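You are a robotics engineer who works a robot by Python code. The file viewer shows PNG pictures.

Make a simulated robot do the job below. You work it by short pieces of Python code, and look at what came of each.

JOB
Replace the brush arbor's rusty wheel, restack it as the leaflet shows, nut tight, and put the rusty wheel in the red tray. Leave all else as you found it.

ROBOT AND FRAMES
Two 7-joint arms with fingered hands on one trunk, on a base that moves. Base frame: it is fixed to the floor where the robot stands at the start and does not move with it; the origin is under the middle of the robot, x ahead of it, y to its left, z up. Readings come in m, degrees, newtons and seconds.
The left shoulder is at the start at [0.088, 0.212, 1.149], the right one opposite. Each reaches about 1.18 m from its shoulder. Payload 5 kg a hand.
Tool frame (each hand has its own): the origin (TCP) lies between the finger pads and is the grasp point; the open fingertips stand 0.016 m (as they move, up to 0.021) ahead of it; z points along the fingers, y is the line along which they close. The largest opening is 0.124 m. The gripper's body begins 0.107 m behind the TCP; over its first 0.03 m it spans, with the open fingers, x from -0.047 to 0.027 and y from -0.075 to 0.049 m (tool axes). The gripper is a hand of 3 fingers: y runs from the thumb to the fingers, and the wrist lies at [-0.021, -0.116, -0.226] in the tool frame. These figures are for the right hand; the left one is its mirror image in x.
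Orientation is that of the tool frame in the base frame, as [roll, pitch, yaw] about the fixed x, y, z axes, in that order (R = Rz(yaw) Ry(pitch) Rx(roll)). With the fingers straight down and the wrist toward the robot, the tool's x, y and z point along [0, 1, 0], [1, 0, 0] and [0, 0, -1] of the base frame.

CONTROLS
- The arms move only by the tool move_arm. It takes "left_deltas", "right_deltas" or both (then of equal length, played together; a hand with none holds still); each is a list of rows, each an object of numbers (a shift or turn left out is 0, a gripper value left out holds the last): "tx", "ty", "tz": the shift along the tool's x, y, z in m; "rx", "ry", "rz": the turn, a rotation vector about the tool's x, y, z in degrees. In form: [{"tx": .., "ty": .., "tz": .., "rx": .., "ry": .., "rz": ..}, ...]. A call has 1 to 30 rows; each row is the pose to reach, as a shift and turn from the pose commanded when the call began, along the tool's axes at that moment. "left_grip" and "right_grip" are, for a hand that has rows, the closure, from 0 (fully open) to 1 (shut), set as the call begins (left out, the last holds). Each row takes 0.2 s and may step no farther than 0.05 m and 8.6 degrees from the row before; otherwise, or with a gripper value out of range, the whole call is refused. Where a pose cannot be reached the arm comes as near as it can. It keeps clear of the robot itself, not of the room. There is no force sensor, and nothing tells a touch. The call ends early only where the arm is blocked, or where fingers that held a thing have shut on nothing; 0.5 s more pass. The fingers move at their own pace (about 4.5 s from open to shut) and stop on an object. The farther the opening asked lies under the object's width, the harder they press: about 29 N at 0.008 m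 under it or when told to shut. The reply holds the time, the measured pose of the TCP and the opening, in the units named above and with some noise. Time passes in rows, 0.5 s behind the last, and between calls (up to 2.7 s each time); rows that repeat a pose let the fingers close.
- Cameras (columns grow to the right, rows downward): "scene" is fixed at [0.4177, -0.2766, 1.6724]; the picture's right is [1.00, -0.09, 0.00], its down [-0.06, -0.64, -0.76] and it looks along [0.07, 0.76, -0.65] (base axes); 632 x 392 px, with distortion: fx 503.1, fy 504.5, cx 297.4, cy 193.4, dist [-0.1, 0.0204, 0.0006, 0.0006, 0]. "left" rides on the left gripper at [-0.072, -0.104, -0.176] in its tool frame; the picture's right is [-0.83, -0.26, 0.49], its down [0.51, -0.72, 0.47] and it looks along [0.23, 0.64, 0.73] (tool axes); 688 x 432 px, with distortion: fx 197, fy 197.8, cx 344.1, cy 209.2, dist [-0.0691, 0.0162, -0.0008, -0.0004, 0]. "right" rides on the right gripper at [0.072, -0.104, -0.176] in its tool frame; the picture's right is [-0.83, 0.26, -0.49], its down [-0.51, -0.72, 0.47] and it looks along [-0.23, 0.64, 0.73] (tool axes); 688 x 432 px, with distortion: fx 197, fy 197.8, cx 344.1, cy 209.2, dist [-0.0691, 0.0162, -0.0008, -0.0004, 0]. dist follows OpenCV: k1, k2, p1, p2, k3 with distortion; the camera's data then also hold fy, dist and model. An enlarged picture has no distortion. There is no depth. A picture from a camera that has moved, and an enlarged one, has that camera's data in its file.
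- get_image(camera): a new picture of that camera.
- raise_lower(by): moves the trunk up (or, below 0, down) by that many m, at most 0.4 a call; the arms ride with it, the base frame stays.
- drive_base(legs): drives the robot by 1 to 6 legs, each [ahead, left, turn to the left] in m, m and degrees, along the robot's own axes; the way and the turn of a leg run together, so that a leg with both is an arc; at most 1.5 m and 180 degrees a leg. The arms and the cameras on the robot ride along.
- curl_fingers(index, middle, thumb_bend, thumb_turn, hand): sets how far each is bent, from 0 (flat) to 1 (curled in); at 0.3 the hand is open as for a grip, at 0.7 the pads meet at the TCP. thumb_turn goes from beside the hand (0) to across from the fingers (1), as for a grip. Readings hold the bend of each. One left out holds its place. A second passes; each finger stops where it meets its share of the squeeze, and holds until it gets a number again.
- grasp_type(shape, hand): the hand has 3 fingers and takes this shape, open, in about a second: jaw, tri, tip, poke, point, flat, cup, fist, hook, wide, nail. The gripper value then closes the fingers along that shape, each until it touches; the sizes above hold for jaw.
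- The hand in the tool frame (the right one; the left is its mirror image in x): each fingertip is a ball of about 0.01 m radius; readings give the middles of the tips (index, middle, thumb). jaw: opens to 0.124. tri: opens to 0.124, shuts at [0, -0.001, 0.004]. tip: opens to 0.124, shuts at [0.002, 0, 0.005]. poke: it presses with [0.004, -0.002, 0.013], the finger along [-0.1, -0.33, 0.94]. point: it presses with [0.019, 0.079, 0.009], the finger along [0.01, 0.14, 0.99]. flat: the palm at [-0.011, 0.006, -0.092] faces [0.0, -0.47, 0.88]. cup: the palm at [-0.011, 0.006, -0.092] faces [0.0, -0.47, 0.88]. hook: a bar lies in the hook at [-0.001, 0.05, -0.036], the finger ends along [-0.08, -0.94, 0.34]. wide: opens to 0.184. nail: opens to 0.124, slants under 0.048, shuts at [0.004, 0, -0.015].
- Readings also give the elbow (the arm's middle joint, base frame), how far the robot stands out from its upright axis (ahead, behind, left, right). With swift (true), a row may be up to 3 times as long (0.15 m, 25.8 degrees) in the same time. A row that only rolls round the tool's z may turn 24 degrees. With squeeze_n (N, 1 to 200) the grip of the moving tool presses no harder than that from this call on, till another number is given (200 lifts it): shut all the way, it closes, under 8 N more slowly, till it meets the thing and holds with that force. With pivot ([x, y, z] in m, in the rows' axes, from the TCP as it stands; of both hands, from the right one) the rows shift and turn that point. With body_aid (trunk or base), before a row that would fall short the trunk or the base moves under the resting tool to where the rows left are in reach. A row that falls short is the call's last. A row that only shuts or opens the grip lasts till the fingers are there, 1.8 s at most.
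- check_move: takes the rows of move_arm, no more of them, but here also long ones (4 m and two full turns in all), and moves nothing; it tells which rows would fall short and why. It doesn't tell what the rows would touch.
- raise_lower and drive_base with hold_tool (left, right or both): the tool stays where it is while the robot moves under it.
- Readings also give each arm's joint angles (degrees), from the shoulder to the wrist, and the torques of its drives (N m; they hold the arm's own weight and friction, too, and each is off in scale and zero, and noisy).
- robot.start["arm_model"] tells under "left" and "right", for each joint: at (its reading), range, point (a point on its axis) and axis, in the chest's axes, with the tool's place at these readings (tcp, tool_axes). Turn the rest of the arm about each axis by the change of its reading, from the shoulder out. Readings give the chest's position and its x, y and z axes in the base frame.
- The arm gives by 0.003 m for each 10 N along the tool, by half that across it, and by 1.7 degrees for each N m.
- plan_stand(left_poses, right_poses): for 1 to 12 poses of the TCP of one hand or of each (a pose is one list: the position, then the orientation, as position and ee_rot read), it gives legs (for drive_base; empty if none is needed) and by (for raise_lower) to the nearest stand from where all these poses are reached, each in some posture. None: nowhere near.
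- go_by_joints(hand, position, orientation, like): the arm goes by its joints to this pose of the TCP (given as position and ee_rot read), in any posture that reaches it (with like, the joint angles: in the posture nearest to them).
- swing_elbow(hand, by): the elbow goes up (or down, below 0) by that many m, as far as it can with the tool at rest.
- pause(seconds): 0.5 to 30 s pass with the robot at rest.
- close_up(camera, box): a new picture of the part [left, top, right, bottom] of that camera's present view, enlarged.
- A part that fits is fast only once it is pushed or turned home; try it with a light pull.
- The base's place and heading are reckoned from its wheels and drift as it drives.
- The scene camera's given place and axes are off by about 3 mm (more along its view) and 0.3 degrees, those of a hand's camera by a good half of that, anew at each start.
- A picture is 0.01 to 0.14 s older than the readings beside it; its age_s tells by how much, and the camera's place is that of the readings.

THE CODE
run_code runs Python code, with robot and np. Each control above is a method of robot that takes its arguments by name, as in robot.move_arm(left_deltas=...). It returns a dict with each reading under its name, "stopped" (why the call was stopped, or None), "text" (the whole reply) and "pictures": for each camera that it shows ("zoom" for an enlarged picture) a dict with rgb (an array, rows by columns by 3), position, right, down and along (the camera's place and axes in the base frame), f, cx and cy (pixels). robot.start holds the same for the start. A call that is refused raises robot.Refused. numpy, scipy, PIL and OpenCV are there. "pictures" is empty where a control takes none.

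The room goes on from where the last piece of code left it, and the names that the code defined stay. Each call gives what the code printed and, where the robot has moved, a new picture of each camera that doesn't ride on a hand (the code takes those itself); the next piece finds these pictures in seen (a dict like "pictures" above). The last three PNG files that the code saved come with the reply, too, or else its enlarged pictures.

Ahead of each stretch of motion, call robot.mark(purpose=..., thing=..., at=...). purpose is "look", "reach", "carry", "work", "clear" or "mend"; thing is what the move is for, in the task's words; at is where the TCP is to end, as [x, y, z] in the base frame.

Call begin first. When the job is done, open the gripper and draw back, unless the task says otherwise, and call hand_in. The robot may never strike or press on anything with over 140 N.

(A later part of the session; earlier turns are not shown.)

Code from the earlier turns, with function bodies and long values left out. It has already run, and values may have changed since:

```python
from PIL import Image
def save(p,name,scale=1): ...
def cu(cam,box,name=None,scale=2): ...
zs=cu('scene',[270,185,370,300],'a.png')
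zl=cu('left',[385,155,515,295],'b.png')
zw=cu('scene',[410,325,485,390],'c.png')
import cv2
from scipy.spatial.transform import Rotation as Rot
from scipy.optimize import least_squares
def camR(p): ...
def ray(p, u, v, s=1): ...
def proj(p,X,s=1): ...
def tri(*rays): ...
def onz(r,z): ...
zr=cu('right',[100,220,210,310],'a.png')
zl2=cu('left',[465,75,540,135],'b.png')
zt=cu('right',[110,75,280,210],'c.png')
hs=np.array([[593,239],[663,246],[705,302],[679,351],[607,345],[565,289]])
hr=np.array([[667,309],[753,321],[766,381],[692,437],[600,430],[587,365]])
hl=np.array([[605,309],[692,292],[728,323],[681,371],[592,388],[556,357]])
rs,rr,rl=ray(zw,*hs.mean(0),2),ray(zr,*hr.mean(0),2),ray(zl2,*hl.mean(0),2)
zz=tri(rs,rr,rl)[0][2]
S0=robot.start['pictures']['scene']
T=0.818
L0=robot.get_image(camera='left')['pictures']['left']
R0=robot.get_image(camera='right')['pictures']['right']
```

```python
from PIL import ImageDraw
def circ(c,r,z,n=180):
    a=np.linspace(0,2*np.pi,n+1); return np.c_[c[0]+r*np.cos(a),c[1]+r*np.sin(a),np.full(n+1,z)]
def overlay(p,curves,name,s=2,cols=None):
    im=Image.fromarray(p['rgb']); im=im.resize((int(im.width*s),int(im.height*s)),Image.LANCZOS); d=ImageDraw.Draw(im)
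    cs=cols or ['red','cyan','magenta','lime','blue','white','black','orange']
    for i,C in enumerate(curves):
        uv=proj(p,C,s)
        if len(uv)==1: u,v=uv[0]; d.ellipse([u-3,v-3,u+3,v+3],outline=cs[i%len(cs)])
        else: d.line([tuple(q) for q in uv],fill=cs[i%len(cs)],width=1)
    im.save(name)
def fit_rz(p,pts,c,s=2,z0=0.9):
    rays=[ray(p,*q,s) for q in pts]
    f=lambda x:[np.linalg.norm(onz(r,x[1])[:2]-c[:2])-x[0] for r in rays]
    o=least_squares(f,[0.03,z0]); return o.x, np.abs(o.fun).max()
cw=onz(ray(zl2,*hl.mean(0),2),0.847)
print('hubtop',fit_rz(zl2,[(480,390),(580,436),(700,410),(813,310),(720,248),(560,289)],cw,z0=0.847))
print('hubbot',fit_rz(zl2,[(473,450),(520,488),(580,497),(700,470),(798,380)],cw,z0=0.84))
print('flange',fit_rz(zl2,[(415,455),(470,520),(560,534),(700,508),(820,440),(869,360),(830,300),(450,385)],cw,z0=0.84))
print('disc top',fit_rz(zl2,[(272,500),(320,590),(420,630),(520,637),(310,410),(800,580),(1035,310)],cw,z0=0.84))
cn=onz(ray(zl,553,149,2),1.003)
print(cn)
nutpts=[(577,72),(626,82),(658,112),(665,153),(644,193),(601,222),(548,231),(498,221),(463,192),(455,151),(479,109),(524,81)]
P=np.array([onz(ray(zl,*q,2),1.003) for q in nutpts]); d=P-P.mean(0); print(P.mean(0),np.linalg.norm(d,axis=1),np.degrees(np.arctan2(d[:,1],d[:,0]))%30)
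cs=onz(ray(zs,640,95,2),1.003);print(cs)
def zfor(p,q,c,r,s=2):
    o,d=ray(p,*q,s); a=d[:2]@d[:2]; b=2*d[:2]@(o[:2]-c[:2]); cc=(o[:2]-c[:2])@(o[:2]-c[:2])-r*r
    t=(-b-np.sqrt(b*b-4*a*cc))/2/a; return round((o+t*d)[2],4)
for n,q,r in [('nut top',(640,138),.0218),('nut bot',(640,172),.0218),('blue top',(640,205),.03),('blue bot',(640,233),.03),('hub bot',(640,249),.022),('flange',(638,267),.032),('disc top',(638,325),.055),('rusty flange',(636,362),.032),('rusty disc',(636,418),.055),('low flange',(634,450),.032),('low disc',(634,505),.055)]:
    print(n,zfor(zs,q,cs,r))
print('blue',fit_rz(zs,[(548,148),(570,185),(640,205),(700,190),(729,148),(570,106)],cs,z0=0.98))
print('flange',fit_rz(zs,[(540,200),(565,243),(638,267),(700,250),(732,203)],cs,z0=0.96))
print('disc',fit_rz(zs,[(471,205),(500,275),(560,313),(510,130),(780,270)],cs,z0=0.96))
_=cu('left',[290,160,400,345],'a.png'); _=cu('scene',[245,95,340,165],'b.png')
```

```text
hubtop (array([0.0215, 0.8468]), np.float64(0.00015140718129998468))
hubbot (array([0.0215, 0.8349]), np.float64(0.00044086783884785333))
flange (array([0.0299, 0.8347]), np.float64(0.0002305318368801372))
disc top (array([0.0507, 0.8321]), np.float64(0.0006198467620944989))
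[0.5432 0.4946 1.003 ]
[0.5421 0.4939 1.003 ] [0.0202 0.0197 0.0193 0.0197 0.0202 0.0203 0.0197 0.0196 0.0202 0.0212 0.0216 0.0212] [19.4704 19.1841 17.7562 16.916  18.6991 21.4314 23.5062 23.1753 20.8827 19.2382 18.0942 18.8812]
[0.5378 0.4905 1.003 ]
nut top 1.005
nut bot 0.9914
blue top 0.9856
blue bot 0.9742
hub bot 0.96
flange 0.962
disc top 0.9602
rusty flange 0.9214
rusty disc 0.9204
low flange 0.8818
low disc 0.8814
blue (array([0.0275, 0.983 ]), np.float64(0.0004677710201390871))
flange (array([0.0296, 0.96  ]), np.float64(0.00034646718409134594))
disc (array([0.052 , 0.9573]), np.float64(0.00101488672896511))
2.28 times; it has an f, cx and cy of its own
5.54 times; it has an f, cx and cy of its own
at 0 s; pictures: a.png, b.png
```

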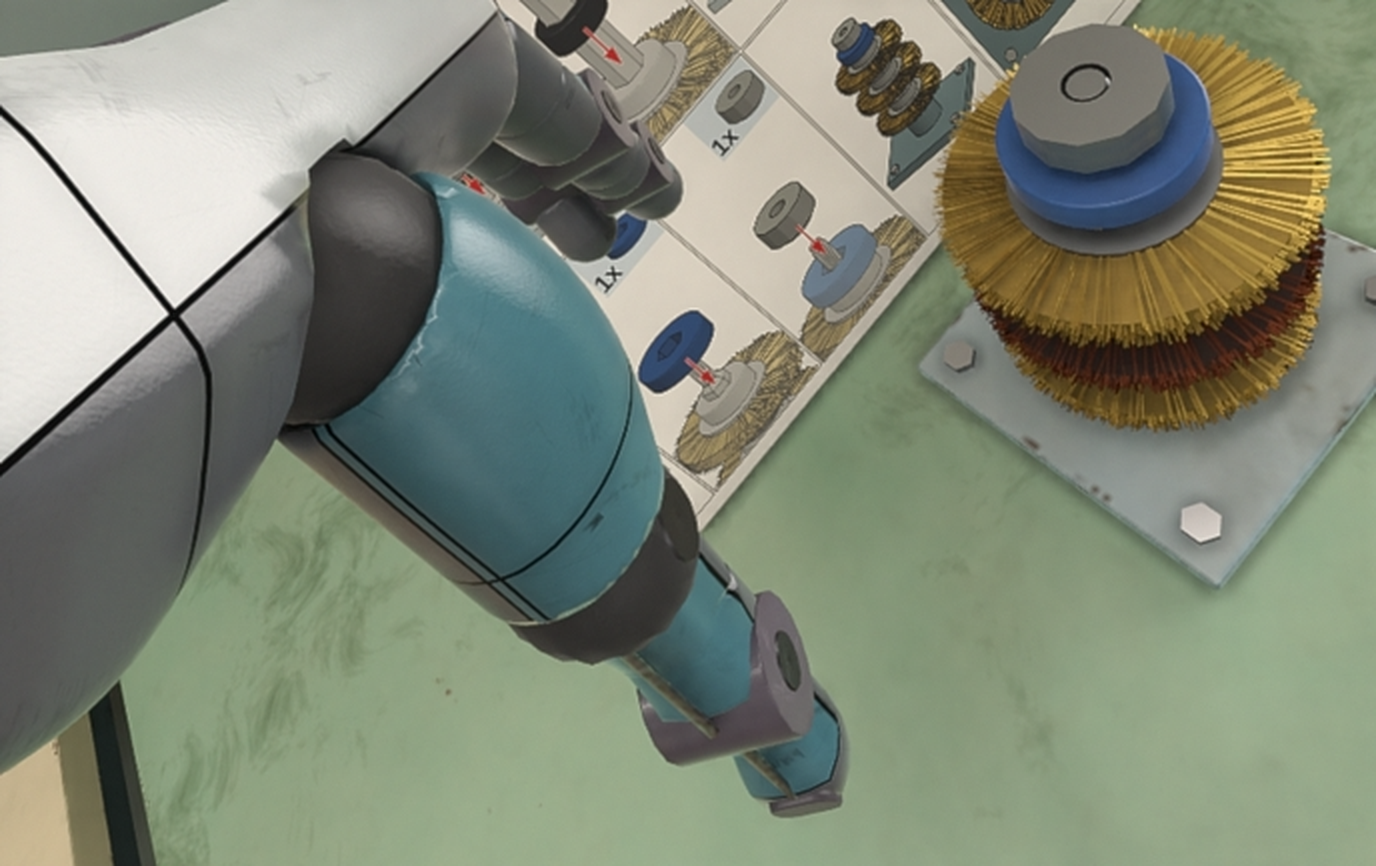

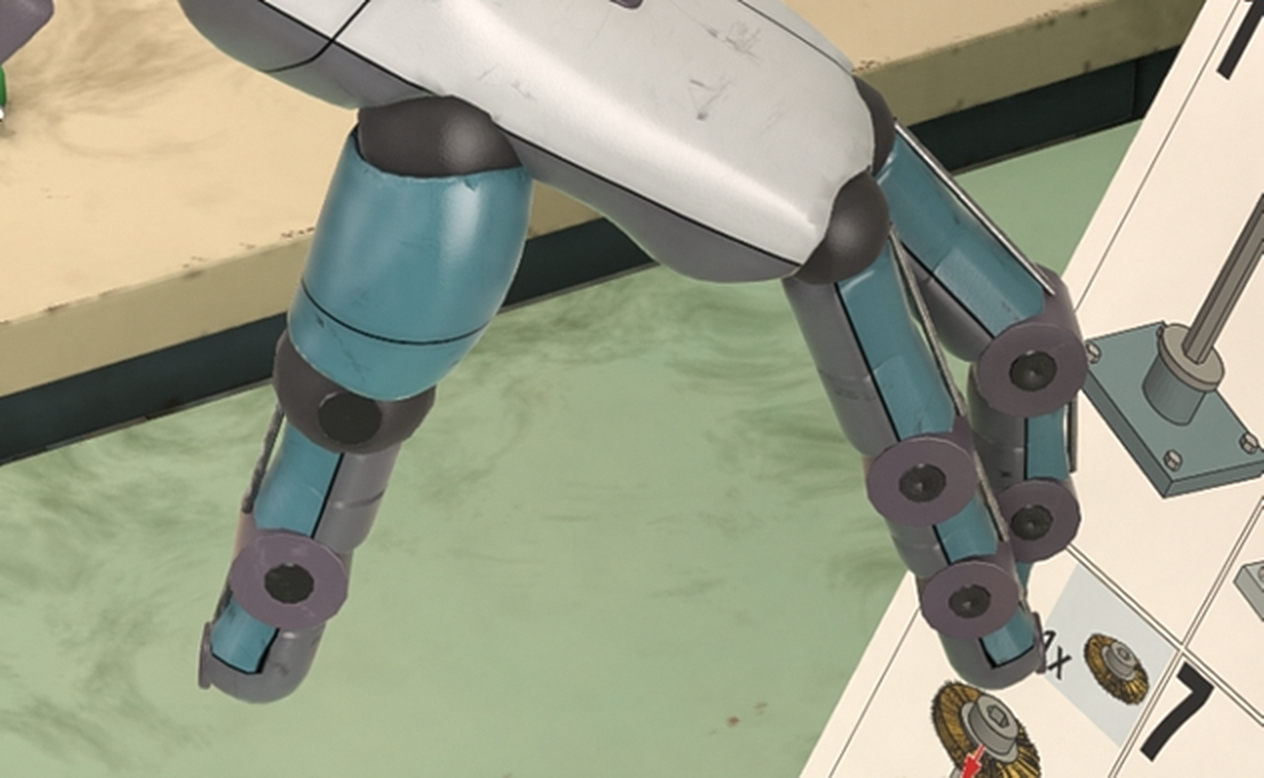

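```python
AM=robot.start['arm_model']
def fk(hand,q,st):
    m=AM[hand]; R=np.eye(3); t=np.zeros(3); pts=[]
    for i in range(7):
        a=np.array(m['axis'][i]); p=np.array(m['point'][i]); pts.append(R@p+t)
        Ri=Rot.from_rotvec(a/np.linalg.norm(a)*np.radians(q[i]-m['at'][i])).as_matrix()
        t=t+R@(p-Ri@p); R=R@Ri
    C=np.array(st['chest axes']).T; c=np.array(st['chest position'])
    return c+C@(R@np.array(m['tcp'])+t), C@R@np.array(m['tool_axes']).T, [c+C@p for p in pts]
def Rdown(yaw): return Rot.from_euler('xyz',[180,0,yaw],degrees=True).as_matrix()
def ik(hand,P,R,q0,st):
    rg=np.array(AM[hand]['range'])
    def f(q):
        p,r,_=fk(hand,q,st); return np.r_[(p-P)*1000,Rot.from_matrix(r@R.T).as_rotvec()*300,(q-q0)*0.003]
    o=least_squares(f,np.clip(q0,rg[:,0]+1.01,rg[:,1]-1.01),bounds=(rg[:,0]+1,rg[:,1]-1)); return o.x,np.linalg.norm(o.fun[:6])
st=robot.start
print(fk('left',st['left_joint angles'],st))
for sg in (1,-1):
    q=np.array(st['left_joint angles'])
    for yaw in range(90,90+sg*181,sg*15):
        q,e=ik('left',np.array([0.542,0.494,0.99]),Rdown(yaw),q,st); print(yaw,q.round(0),round(e,1),fk('left',q,st)[2][3].round(2))
```

```text
(array([0.4929, 0.6201, 1.038 ]), array([[-0.001 ,  1.    ,  0.0008],
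       [ 1.    ,  0.001 , -0.0007],
       [-0.0006,  0.0008, -1.    ]]), [array([0.0868, 0.1278, 1.1488]), array([0.0868, 0.2116, 1.1488]), array([0.0658, 0.3408, 1.0897]), array([0.0442, 0.6552, 0.9712]), array([0.1564, 0.6744, 1.0622]), array([0.3769, 0.6414, 1.2634]), array([0.41  , 0.6414, 1.2195])])
90 [ 13.  70.  42. 129.  72. -84.  25.] 0.0 [0.07 0.67 1.01]
105 [ 13.  73.  40. 132.  64. -89.  43.] 0.0 [0.07 0.68 1.03]
120 [ 13.  77.  37. 134.  59. -94.  61.] 0.0 [0.09 0.68 1.06]
135 [ 13.  84.  34. 134.  58. -99.  80.] 0.0 [0.1  0.69 1.11]
150 [  10.   92.   32.  134.   61. -103.   99.] 0.0 [0.13 0.69 1.17]
165 [   6.  100.   33.  131.   67. -107.  117.] 0.0 [0.16 0.68 1.22]
180 [   2.  105.   34.  128.   75. -110.  132.] 0.0 [0.19 0.67 1.26]
195 [  -1.  110.   35.  124.   84. -112.  147.] 0.0 [0.21 0.65 1.28]
210 [  -3.  113.   35.  119.   92. -113.  160.] 0.0 [0.23 0.64 1.3 ]
225 [   1.  120.   25.  115.  104. -107.  171.] 0.0 [0.25 0.62 1.35]
240 [  7. 142.   3. 110. 125. -88. 171.] 0.0 [0.28 0.51 1.47]
255 [  6. 146.  -4. 105. 138. -86. 171.] 18.6 [0.3  0.48 1.49]
270 [  5. 146.  -9.  99. 149. -87. 171.] 47.6 [0.3  0.48 1.48]
90 [ 13.  70.  42. 129.  72. -84.  25.] 0.0 [0.07 0.67 1.01]
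75 [ 15.  70.  42. 125.  81. -82.   8.] 0.0 [0.07 0.67 1.  ]
60 [ 16.  70.  40. 121.  90. -82.  -9.] 0.0 [0.07 0.67 1.01]
45 [ 19.  73.  36. 116. 100. -83. -25.] 0.0 [0.09 0.67 1.02]
30 [ 22.  76.  31. 112. 109. -85. -40.] 0.0 [0.1  0.68 1.05]
15 [ 23.  83.  24. 108. 119. -85. -57.] 0.0 [0.11 0.69 1.1 ]
0 [ 17.  93.  22. 104. 130. -85. -75.] 0.0 [0.13 0.69 1.18]
-15 [  9. 100.  24. 101. 136. -88. -91.] 0.0 [0.16 0.68 1.23]
-30 [   4.  106.   26.   99.  138.  -93. -105.] 0.0 [0.19 0.67 1.26]
-45 [  -1.  110.   28.   98.  138.  -98. -118.] 0.0 [0.21 0.66 1.28]
-60 [  -3.  113.   29.   99.  135. -103. -130.] 0.0 [0.23 0.65 1.29]
-75 [  -5.  115.   31.  100.  130. -107. -142.] 0.0 [0.25 0.64 1.3 ]
-90 [  -6.  117.   32.  103.  125. -110. -153.] 0.0 [0.25 0.63 1.31]
at 0 s; pictures: none, as the robot has not moved
```

```python
def Rof(e): return Rot.from_euler('xyz',e,degrees=True).as_matrix()
cmd={'left':(np.array(st['left_position']),Rdown(90)),'right':(np.array(st['right_position']),Rdown(90))}
def row(hand,P,R):
    P0,R0=cmd[hand]; t=R0.T@(np.array(P)-P0); w=np.degrees(Rot.from_matrix(R0.T@R).as_rotvec())
    return dict(tx=float(t[0]),ty=float(t[1]),tz=float(t[2]),rx=float(w[0]),ry=float(w[1]),rz=float(w[2]))
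for sg in (1,-1):
    rows=[row('left',[0.542,0.494,0.99],Rdown(90+sg*a)) for a in range(0,180,10)]
    print(robot.check_move(left_deltas=rows)['text'])
```

```text
left hand would fall short: row 18 (row 18: joint 2, 7 at its end (1 is at the shoulder); short by 0.001 m and 10.0 degrees; another posture of the arm reaches the last pose; with body_aid the robot looks for a place from which the rows are in reach)
left fingertips at the last pose, as now bent (base frame): [[0.473, 0.515, 0.987], [0.469, 0.491, 0.986], [0.613, 0.482, 0.989]]
every row is in reach
left fingertips at the last pose, as now bent (base frame): [[0.47, 0.491, 0.987], [0.475, 0.466, 0.986], [0.613, 0.507, 0.989]]
at 0 s; pictures: scene
```

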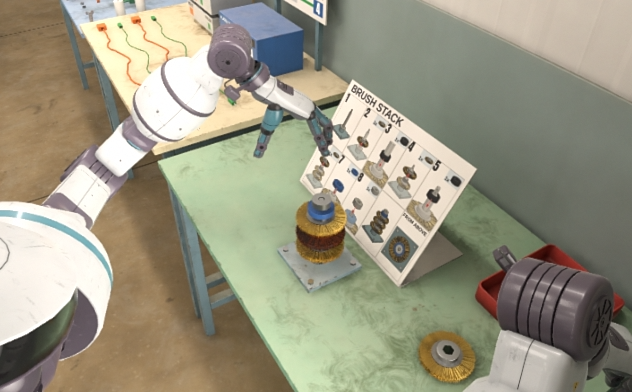

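```python
from scipy.spatial.transform import Slerp
last=st
def show(r,hand='left'):
    P,R=cmd[hand]
    print('t',r['t'],'stopped',r['stopped'],'pos',r[hand+'_position'],'rot',r[hand+'_ee_rot'],'w',r[hand+'_width'])
    print('  err mm',((np.array(r[hand+'_position'])-P)*1000).round(1),'deg',np.degrees(Rot.from_matrix(Rof(r[hand+'_ee_rot'])@R.T).as_rotvec()).round(2),'tips',r[hand+'_fingertips'])
    print('  q',r[hand+'_joint angles'],'tau',r[hand+'_joint torques'],'chest',r['chest position'])
log=[]
def send(poses,hand='left',grip=None,quiet=False,**kw):
    global last
    a={hand+'_deltas':[row(hand,P,R) for P,R in poses]}
    if grip is not None: a[hand+'_grip']=float(grip)
    r=robot.move_arm(**a,**kw); last=r
    cmd[hand]=(np.array(poses[-1][0],float),poses[-1][1])
    log.append((cmd[hand],{k:v for k,v in r.items() if k!='pictures'}))
    if not quiet: show(r,hand)
    if r['stopped']: print(r['text']); raise RuntimeError('stopped')
    return r
def yawof(R): return np.degrees(np.arctan2(R[1,0],R[0,0]))
def path(pts,R1=None,hand='left',v=0.035,w=8.0,rad=0.03,span=(0,1),nmin=2):
    # rounded polyline from the commanded pose, eased; the turn runs over span of the way
    P0,R0=cmd[hand]; R1=R0 if R1 is None else R1
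    W=[P0]+[np.array(p,float) for p in pts]; D=[W[0]]
    for i in range(1,len(W)-1):
        a=W[i-1]-W[i]; b=W[i+1]-W[i]; la,lb=np.linalg.norm(a),np.linalg.norm(b)
        A=W[i]+a/la*min(rad,la/2); B=W[i]+b/lb*min(rad,lb/2)
        for t in np.linspace(0,1,12): D.append((1-t)**2*A+2*t*(1-t)*W[i]+t*t*B)
    D.append(W[-1]); D=np.array(D); s=np.r_[0,np.cumsum(np.linalg.norm(np.diff(D,axis=0),axis=1)+1e-9)]; L=s[-1]
    rv=Rot.from_matrix(R1@R0.T).as_rotvec(); ang=np.degrees(np.linalg.norm(rv))
    u=np.linspace(0,1,400); fr=np.clip((u-span[0])/(span[1]-span[0]),0,1)
    cost=np.r_[0,np.cumsum(np.maximum(np.diff(u)*L/v,np.diff(fr)*ang/w)+1e-9)]
    n=nmin
    while True:
        k=np.arange(n); sp=np.minimum(1,np.minimum(k+1,n-k)/2.5)
        if sp.sum()>=cost[-1]: break
        n+=1
    uu=np.interp(np.cumsum(sp)/sp.sum()*cost[-1],cost,u); out=[]
    for x in uu:
        out.append((np.array([np.interp(x*L,s,D[:,j]) for j in range(3)]),Rot.from_rotvec(rv*np.interp(x,u,fr)).as_matrix()@R0))
    return out
def G(w): return 1-w/0.124
def zoom_at(cam,X,half,name=None,scale=2):
    p=robot.get_image(camera=cam)['pictures'][cam]; u,v=proj(p,np.array(X,float))[0]; H,Wd=p['rgb'].shape[:2]
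    box=[int(max(0,u-half*1.6)),int(max(0,v-half)),int(min(Wd,u+half*1.6)),int(min(H,v+half))]
    z=robot.close_up(camera=cam,box=box)['pictures']['zoom']
    if name: save(z,name,scale)
    return z
print(L0['position'],zl['position'],zl2['position'])
v0=dict(nut=zoom_at('left',[0.543,0.4946,1.003],36),all=zl,st=st)
s0=zoom_at('scene',[0.538,0.4905,0.99],32)
robot.mark(purpose='reach',thing='nut',at=[0.542,0.494,1.004])
ps=path([[0.542,0.494,1.045]],Rdown(-28.6)); print(len(ps))
r=send(ps,grip=G(0.064))
v1=dict(nut=zoom_at('left',[0.542,0.494,1.003],40,'a.png'),all=zoom_at('left',[0.542,0.494,0.88],85,'b.png'),st=r)
save(robot.get_image(camera='left')['pictures']['left'],'c.png',2)
```

```text
[0.3894 0.5476 1.2138] [0.3894 0.5476 1.2138] [0.3894 0.5476 1.2138]
17
t 4.0 stopped None pos [0.5432, 0.4944, 1.0455] rot [180.0, -0.5, -28.6] w 0.0629
  err mm [1.2 0.4 0.5] deg [-0.24 -0.44  0.  ] tips [[-0.0087, 0.041, 0.005], [0.0146, 0.0423, 0.0051], [-0.0003, -0.0427, 0.0028]]
  q [7.1, 105.8, 28.3, 97.9, 140.6, -97.5, -101.3] tau [15.26, 25.81, 24.19, -3.25, 1.37, -0.16, 0.13] chest [0.0706, 0.0003, 1.159]
at 4 s; pictures: scene, a.png, b.png, c.png
```

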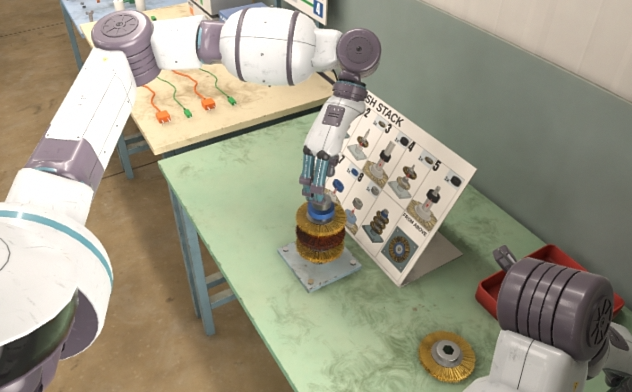

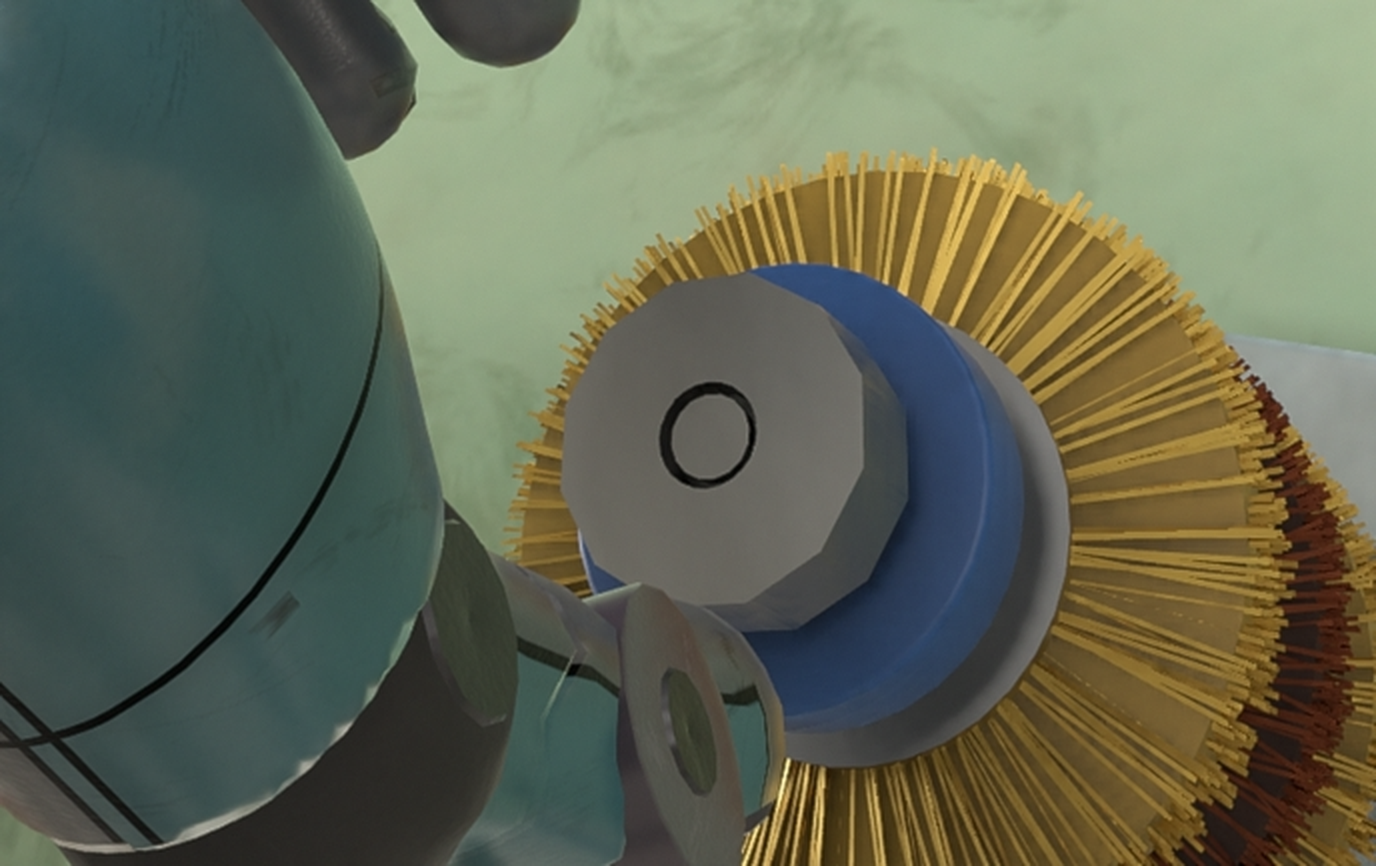

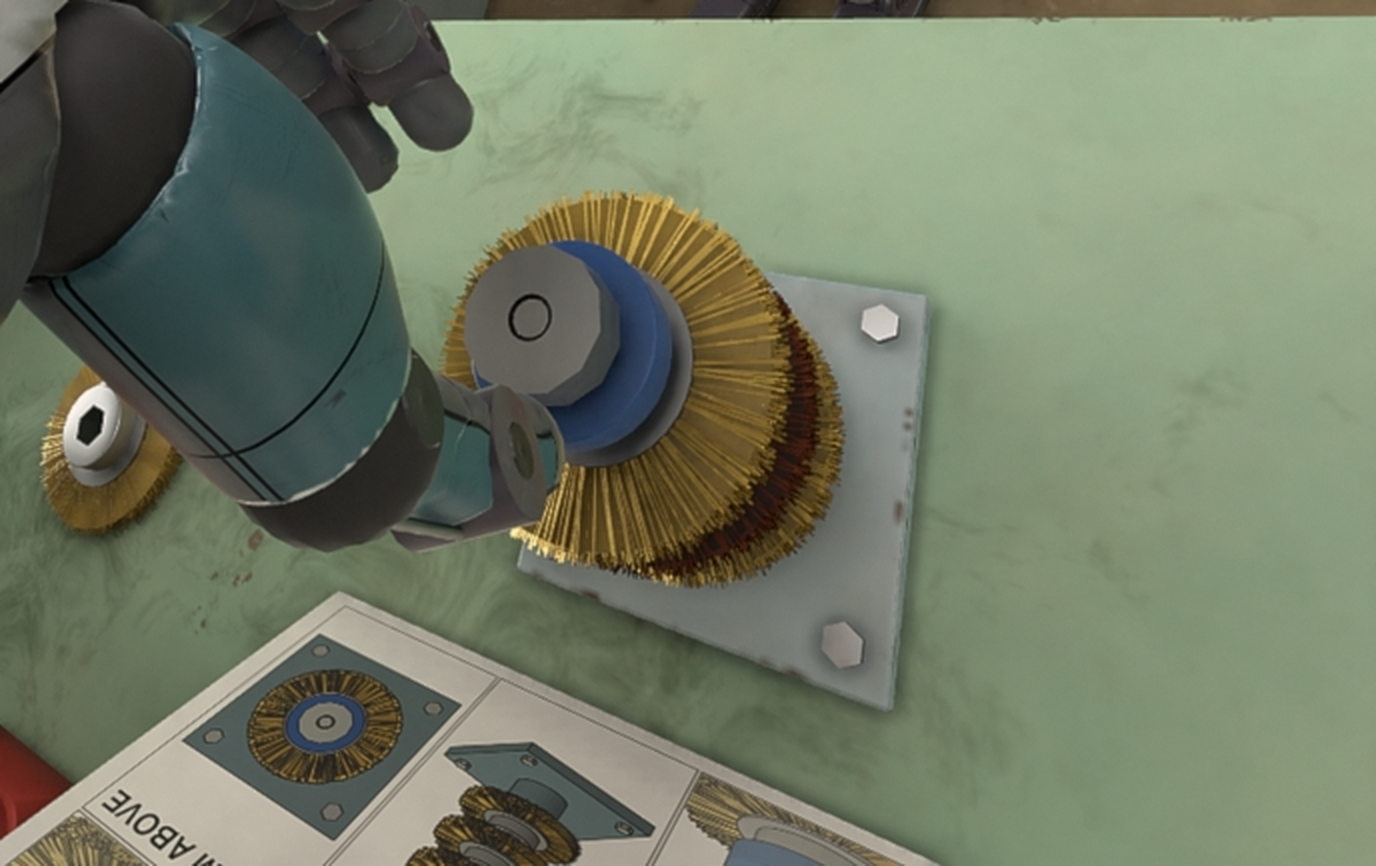

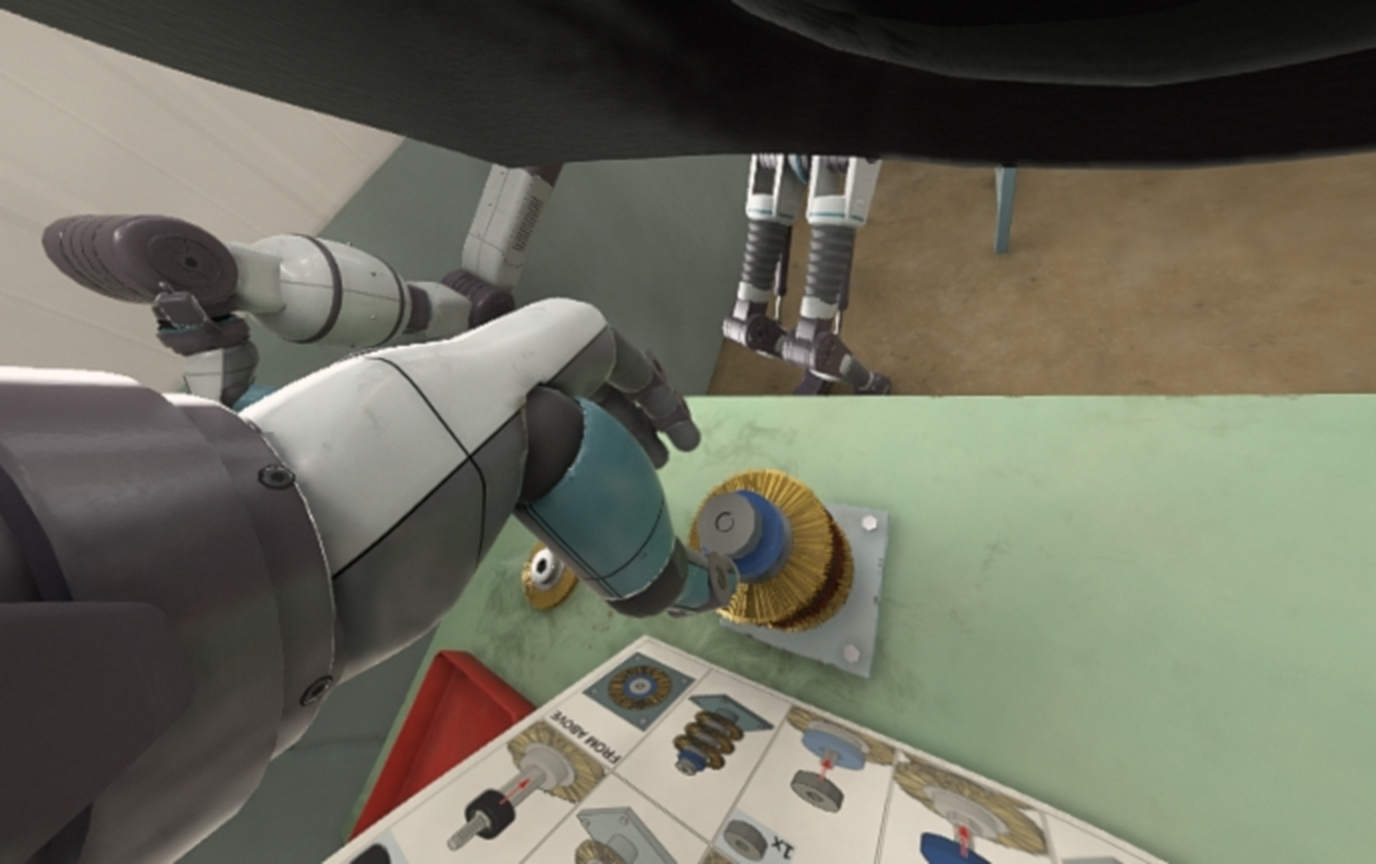

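```python
# observations: (view id, camera, picture, point name, u, v, scale)
OBS=[('s','scene',zs,'nut',640,95,2),('l0','left',zl,'nut',553,149,2),('l1','left',v1['nut'],'nut',707.5,435,2),
('s','scene',zs,'bA',399,426,2),('l0','left',zl,'bA',702,713,2),('l1','left',v1['all'],'bA',879.5,322,2),
('s','scene',zs,'bB',568,647,2),('l0','left',zl,'bB',941,412,2),
('l0','left',zl,'bD',389.5,498,2),('l1','left',v1['all'],'bD',841.5,644,2),
('s','scene',zs,'cA',343,430,2),('l0','left',zl,'cA',724,797,2),('l1','left',v1['all'],'cA',925,294,2),
('s','scene',zw,'hex',*hs.mean(0),2),('l0','left',zl2,'hex',*hl.mean(0),2),('r0','right',zr,'hex',*hr.mean(0),2),('l1','left',v1['all'],'hex',90.5,425,2),
('l0','left',zl,'leaf',637,27,2),('l1','left',v1['all'],'leaf',340,591,2),('s','scene',zs,'leaf',1168,693,2),
('l1','left',v1['all'],'lc',325,722,2),('s','scene',zs,'lc',1168,434,2),('l0','left',zl,'lc',459,3,2),
('l1','left',v1['all'],'lb',433,708,2),('s','scene',zs,'lb',1069,446,2),('l0','left',zl,'lb',457,112,2),
]
CAL={c:np.zeros(6) for c in ('scene','left','right')}
def fix(p,e):
    q=dict(p); M=camR(p); U,_,Vt=np.linalg.svd(M); M=U@Vt
    q['position']=p['position']+M.T@e[:3]; M=(M.T@Rot.from_rotvec(e[3:]).as_matrix()).T
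    q['right'],q['down'],q['along']=M; return q
def bundle():
    names=sorted({o[3] for o in OBS}); views=sorted({o[0] for o in OBS}); cams=['scene','left','right']
    X0=np.array([tri(*[ray(o[2],*o[4:]) for o in OBS if o[3]==n])[0] for n in names])
    sg={'scene':np.r_[.003,.003,.005,[np.radians(.3)]*3],'left':np.r_[.0018,.0018,.003,[np.radians(.18)]*3]}; sg['right']=sg['left']
    sv=np.r_[[.0003]*3,[np.radians(.05)]*3]
    def un(x): return {c:x[6*i:6*i+6]*sg[c] for i,c in enumerate(cams)},{v:x[18+6*i:24+6*i]*sv for i,v in enumerate(views)},dict(zip(names,X0+x[18+6*len(views):].reshape(-1,3)*.001))
    def f(x):
        E,V,X=un(x); res=[]
        for v,c,p,n,u,w,s in OBS: res+=list((proj(fix(p,E[c]+V[v]),X[n],s)[0]-[u,w])/1.2)
        return np.r_[res,x[:18+6*len(views)]]
    o=least_squares(f,np.zeros(18+6*len(views)+3*len(names))); E,V,X=un(o.x)
    sd=np.sqrt(np.diag(np.linalg.inv(o.jac.T@o.jac)))
    for i,c in enumerate(cams): print(c,(E[c][:3]*1000).round(1),np.degrees(E[c][3:]).round(2),'sd',(sd[6*i:6*i+3]*sg[c][:3]*1000).round(1))
    for i,n in enumerate(names): print(n,X[n],sd[18+6*len(views)+3*i:][:3].round(1))
    print('max res',np.abs(o.fun[:2*len(OBS)]).max()); CAL.update(E); return X
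X=bundle()
```

```text
scene [ 2.  -0.9  5.4] [0.16 0.14 0.11] sd [2.3 2.5 3.8]
left [-2.   0.9 -0.6] [-0.1   0.07 -0.06] sd [1.1 1.  1.6]
right [0.9 0.9 1.9] [-0.04  0.08 -0.06] sd [1.7 1.3 2.4]
bA [0.4699 0.5236 0.8382] [0.4 0.4 2.7]
bB [0.5155 0.4235 0.8377] [0.6 0.7 2.6]
bD [0.5702 0.5692 0.8375] [0.7 0.5 3. ]
cA [0.4506 0.5302 0.8314] [0.5 0.5 2.7]
hex [0.7536 0.2229 0.8453] [1.4 1.4 2.6]
lb [0.6864 0.4764 0.8564] [1.  0.7 2.6]
lc [0.7113 0.4564 0.8805] [1.1 0.7 2.5]
leaf [0.7036 0.3981 0.8238] [1.1 0.9 2.7]
nut [0.5429 0.4963 1.0027] [0.5 0.4 2.1]
max res 1.1098952709384473
at 4 s; pictures: none, as the robot has not moved
```

```python
AX=np.array([0.5429,0.4963])
ct=np.array([0.0015,0.0008,0])
def at(xy,z,yaw,c=None):
    R=Rdown(yaw); c=ct if c is None else np.array(c)
    return np.r_[xy[0],xy[1],z]-R@np.r_[c[0],c[1],0],R
P,R=at(AX-[0.001,0.0003],0.9995,-28.6)
robot.mark(purpose='reach',thing='nut',at=P.tolist())
r=send(path([P],R,v=0.02))
r=send([(P,R)],grip=1)
v2=dict(nut=zoom_at('left',[0.542,0.494,1.003],45,'a.png'),st=r)
_=zoom_at('scene',[0.538,0.4905,0.99],32,'b.png')
```

```text
t 5.2 stopped None pos [0.542, 0.4973, 1.0] rot [180.0, -0.5, -28.5] w 0.0629
  err mm [ 1.  -0.1  0.5] deg [-0.24 -0.44  0.1 ] tips [[-0.0087, 0.041, 0.005], [0.0146, 0.0423, 0.0051], [-0.0003, -0.0427, 0.0028]]
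  q [4.6, 104.2, 27.0, 99.0, 138.1, -94.5, -103.3] tau [15.49, 26.62, 24.51, -2.57, 1.36, -0.45, 0.08] chest [0.0706, 0.0001, 1.159]
t 7.6 stopped None pos [0.5421, 0.4973, 0.9996] rot [180.0, -0.4, -28.5] w 0.0312
  err mm [ 1.1 -0.1  0.1] deg [-0.19 -0.35  0.1 ] tips [[-0.0082, 0.0244, 0.0039], [0.0159, 0.0225, 0.0041], [-0.0004, -0.0273, 0.004]]
  q [4.5, 104.2, 27.0, 99.0, 138.1, -94.5, -103.3] tau [14.49, 26.01, 24.64, -2.07, 1.36, -0.45, 0.05] chest [0.0706, 0.0001, 1.159]
at 8 s; pictures: scene, a.png, b.png
```

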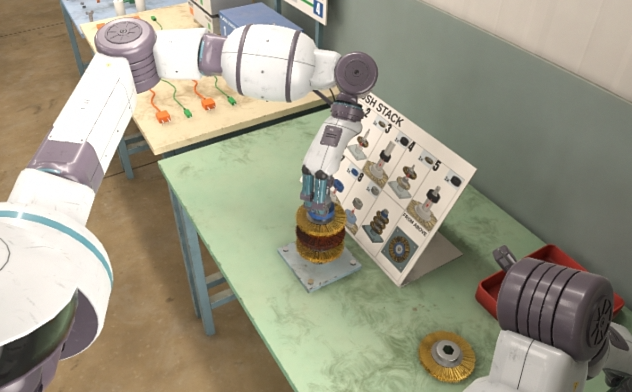

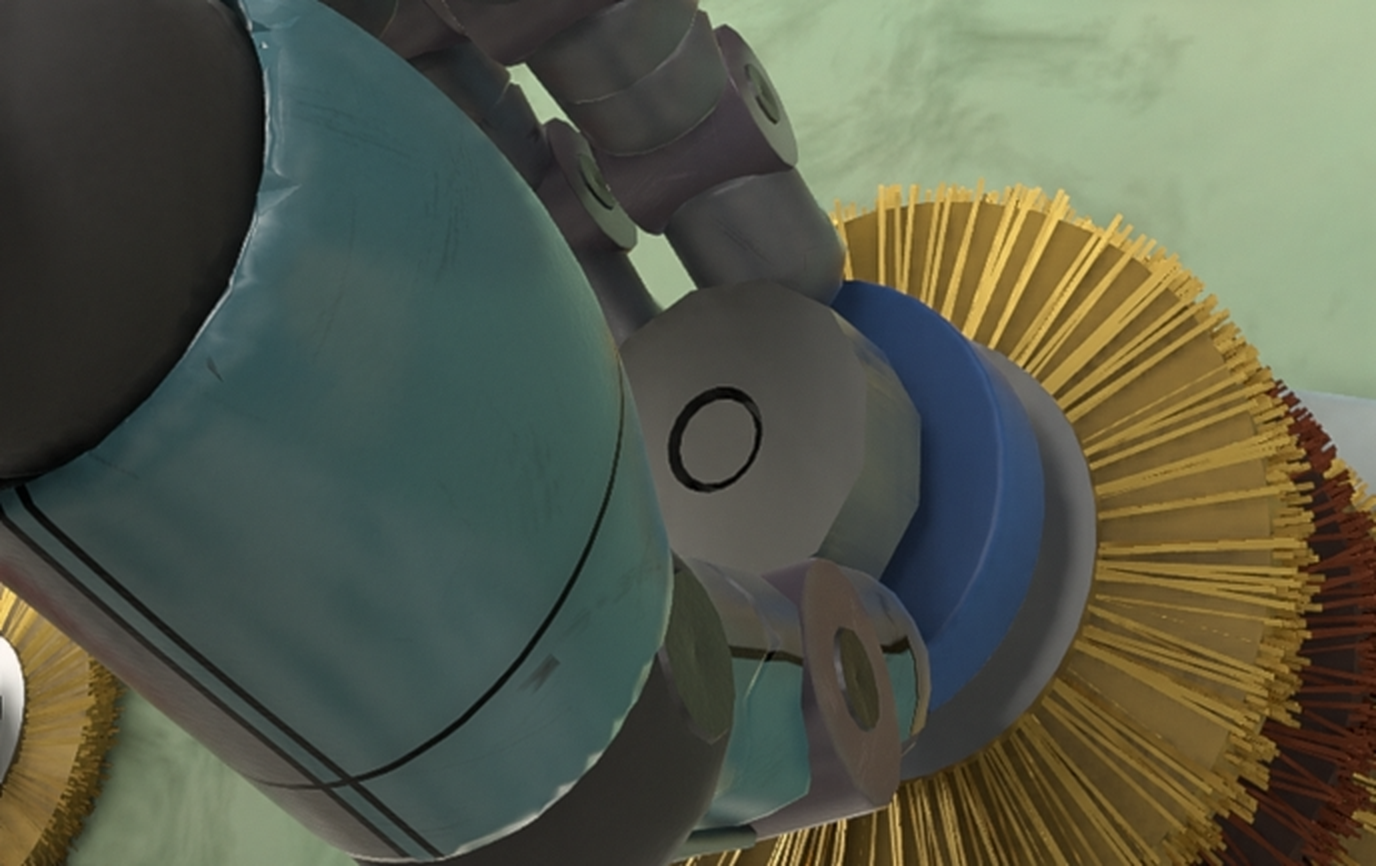

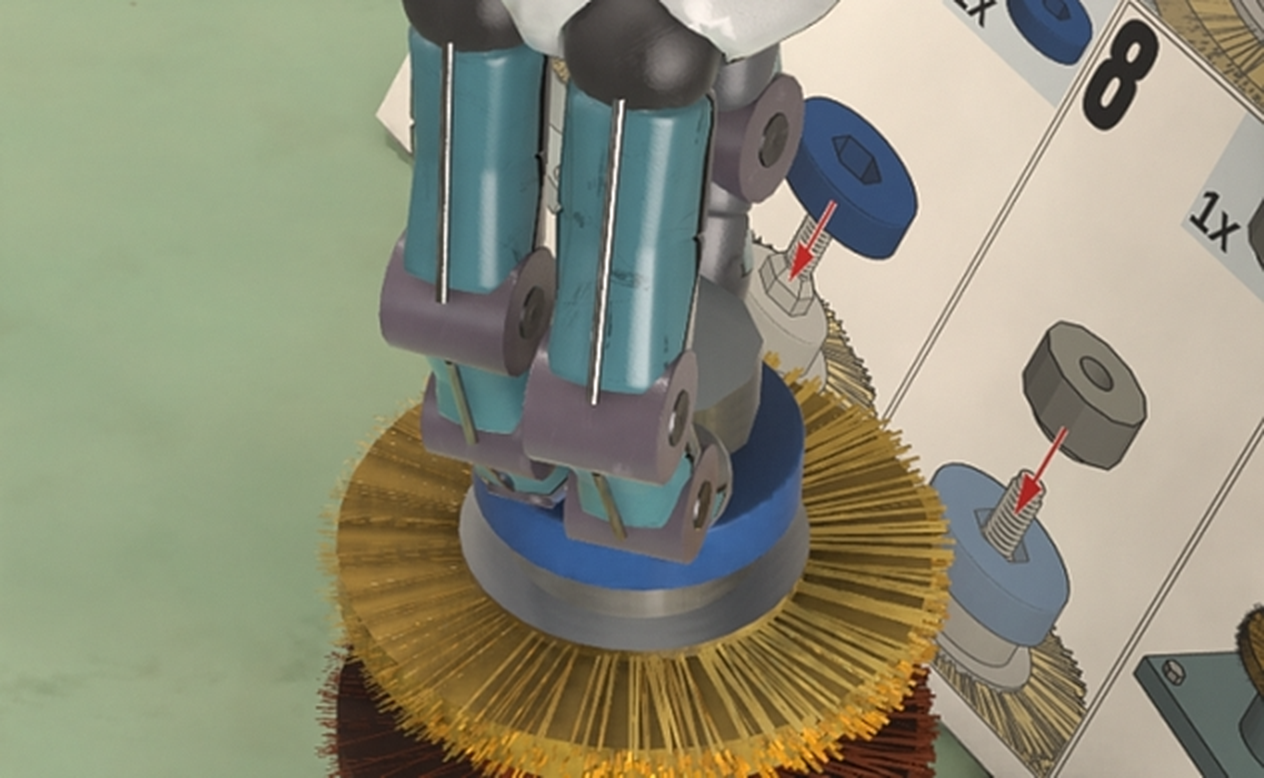

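```python
def ease(total,step):
    n=1
    while True:
        k=np.arange(n); sp=np.minimum(1,np.minimum(k+1,n-k)/2.0)
        if sp.sum()*step>=abs(total): break
        n+=1
    return np.cumsum(sp)/sp.sum()
def tipc(r,hand='left'):
    t=np.array(r[hand+'_fingertips']); A=2*(t[1:,:2]-t[0,:2]); b=(t[1:,:2]**2).sum(1)-(t[0,:2]**2).sum(); c=np.linalg.solve(A,b)
    W=np.array(r[hand+'_position'])+Rof(r[hand+'_ee_rot'])@np.r_[c,t[:,2].mean()]
    return c,round(np.linalg.norm(t[0,:2]-c),4),W
print(tipc(r))
ct=np.array([0.0018,0.0,0])
ps=[at(AX-np.array([0.001,0.0003])*(1-f),0.9995+0.001*f,-28.6+120*f) for f in ease(120,8.3)]
robot.mark(purpose='work',thing='nut',at=ps[-1][0].tolist())
r=send(ps); print(tipc(r))
v3=dict(nut=zoom_at('left',[0.542,0.494,1.003],36,'a.png'),all=zoom_at('left',[0.542,0.494,0.88],85,'c.png'),st=r)
s3=zoom_at('scene',[0.538,0.4905,0.99],32,'b.png')
```

```text
(array([ 0.002 , -0.0005]), np.float64(0.0269), array([0.5441, 0.4968, 0.9956]))
t 11.2 stopped None pos [0.5413, 0.4918, 1.0001] rot [-180.0, 0.2, 91.5] w 0.0282
  err mm [-1.6 -2.7 -0.4] deg [-0.2  -0.01  0.1 ] tips [[-0.0084, 0.0214, 0.0045], [0.0159, 0.0225, 0.0041], [-0.0019, -0.0246, 0.0036]]
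  q [11.6, 72.1, 44.2, 129.4, 72.4, -84.6, 27.6] tau [9.4, 27.25, 26.76, -2.39, -2.43, 1.37, -0.28] chest [0.0719, -0.0, 1.1604]
(array([ 0.0048, -0.0002]), np.float64(0.0253), array([0.541 , 0.4965, 0.996 ]))
at 11 s; pictures: scene, a.png, c.png, b.png
```

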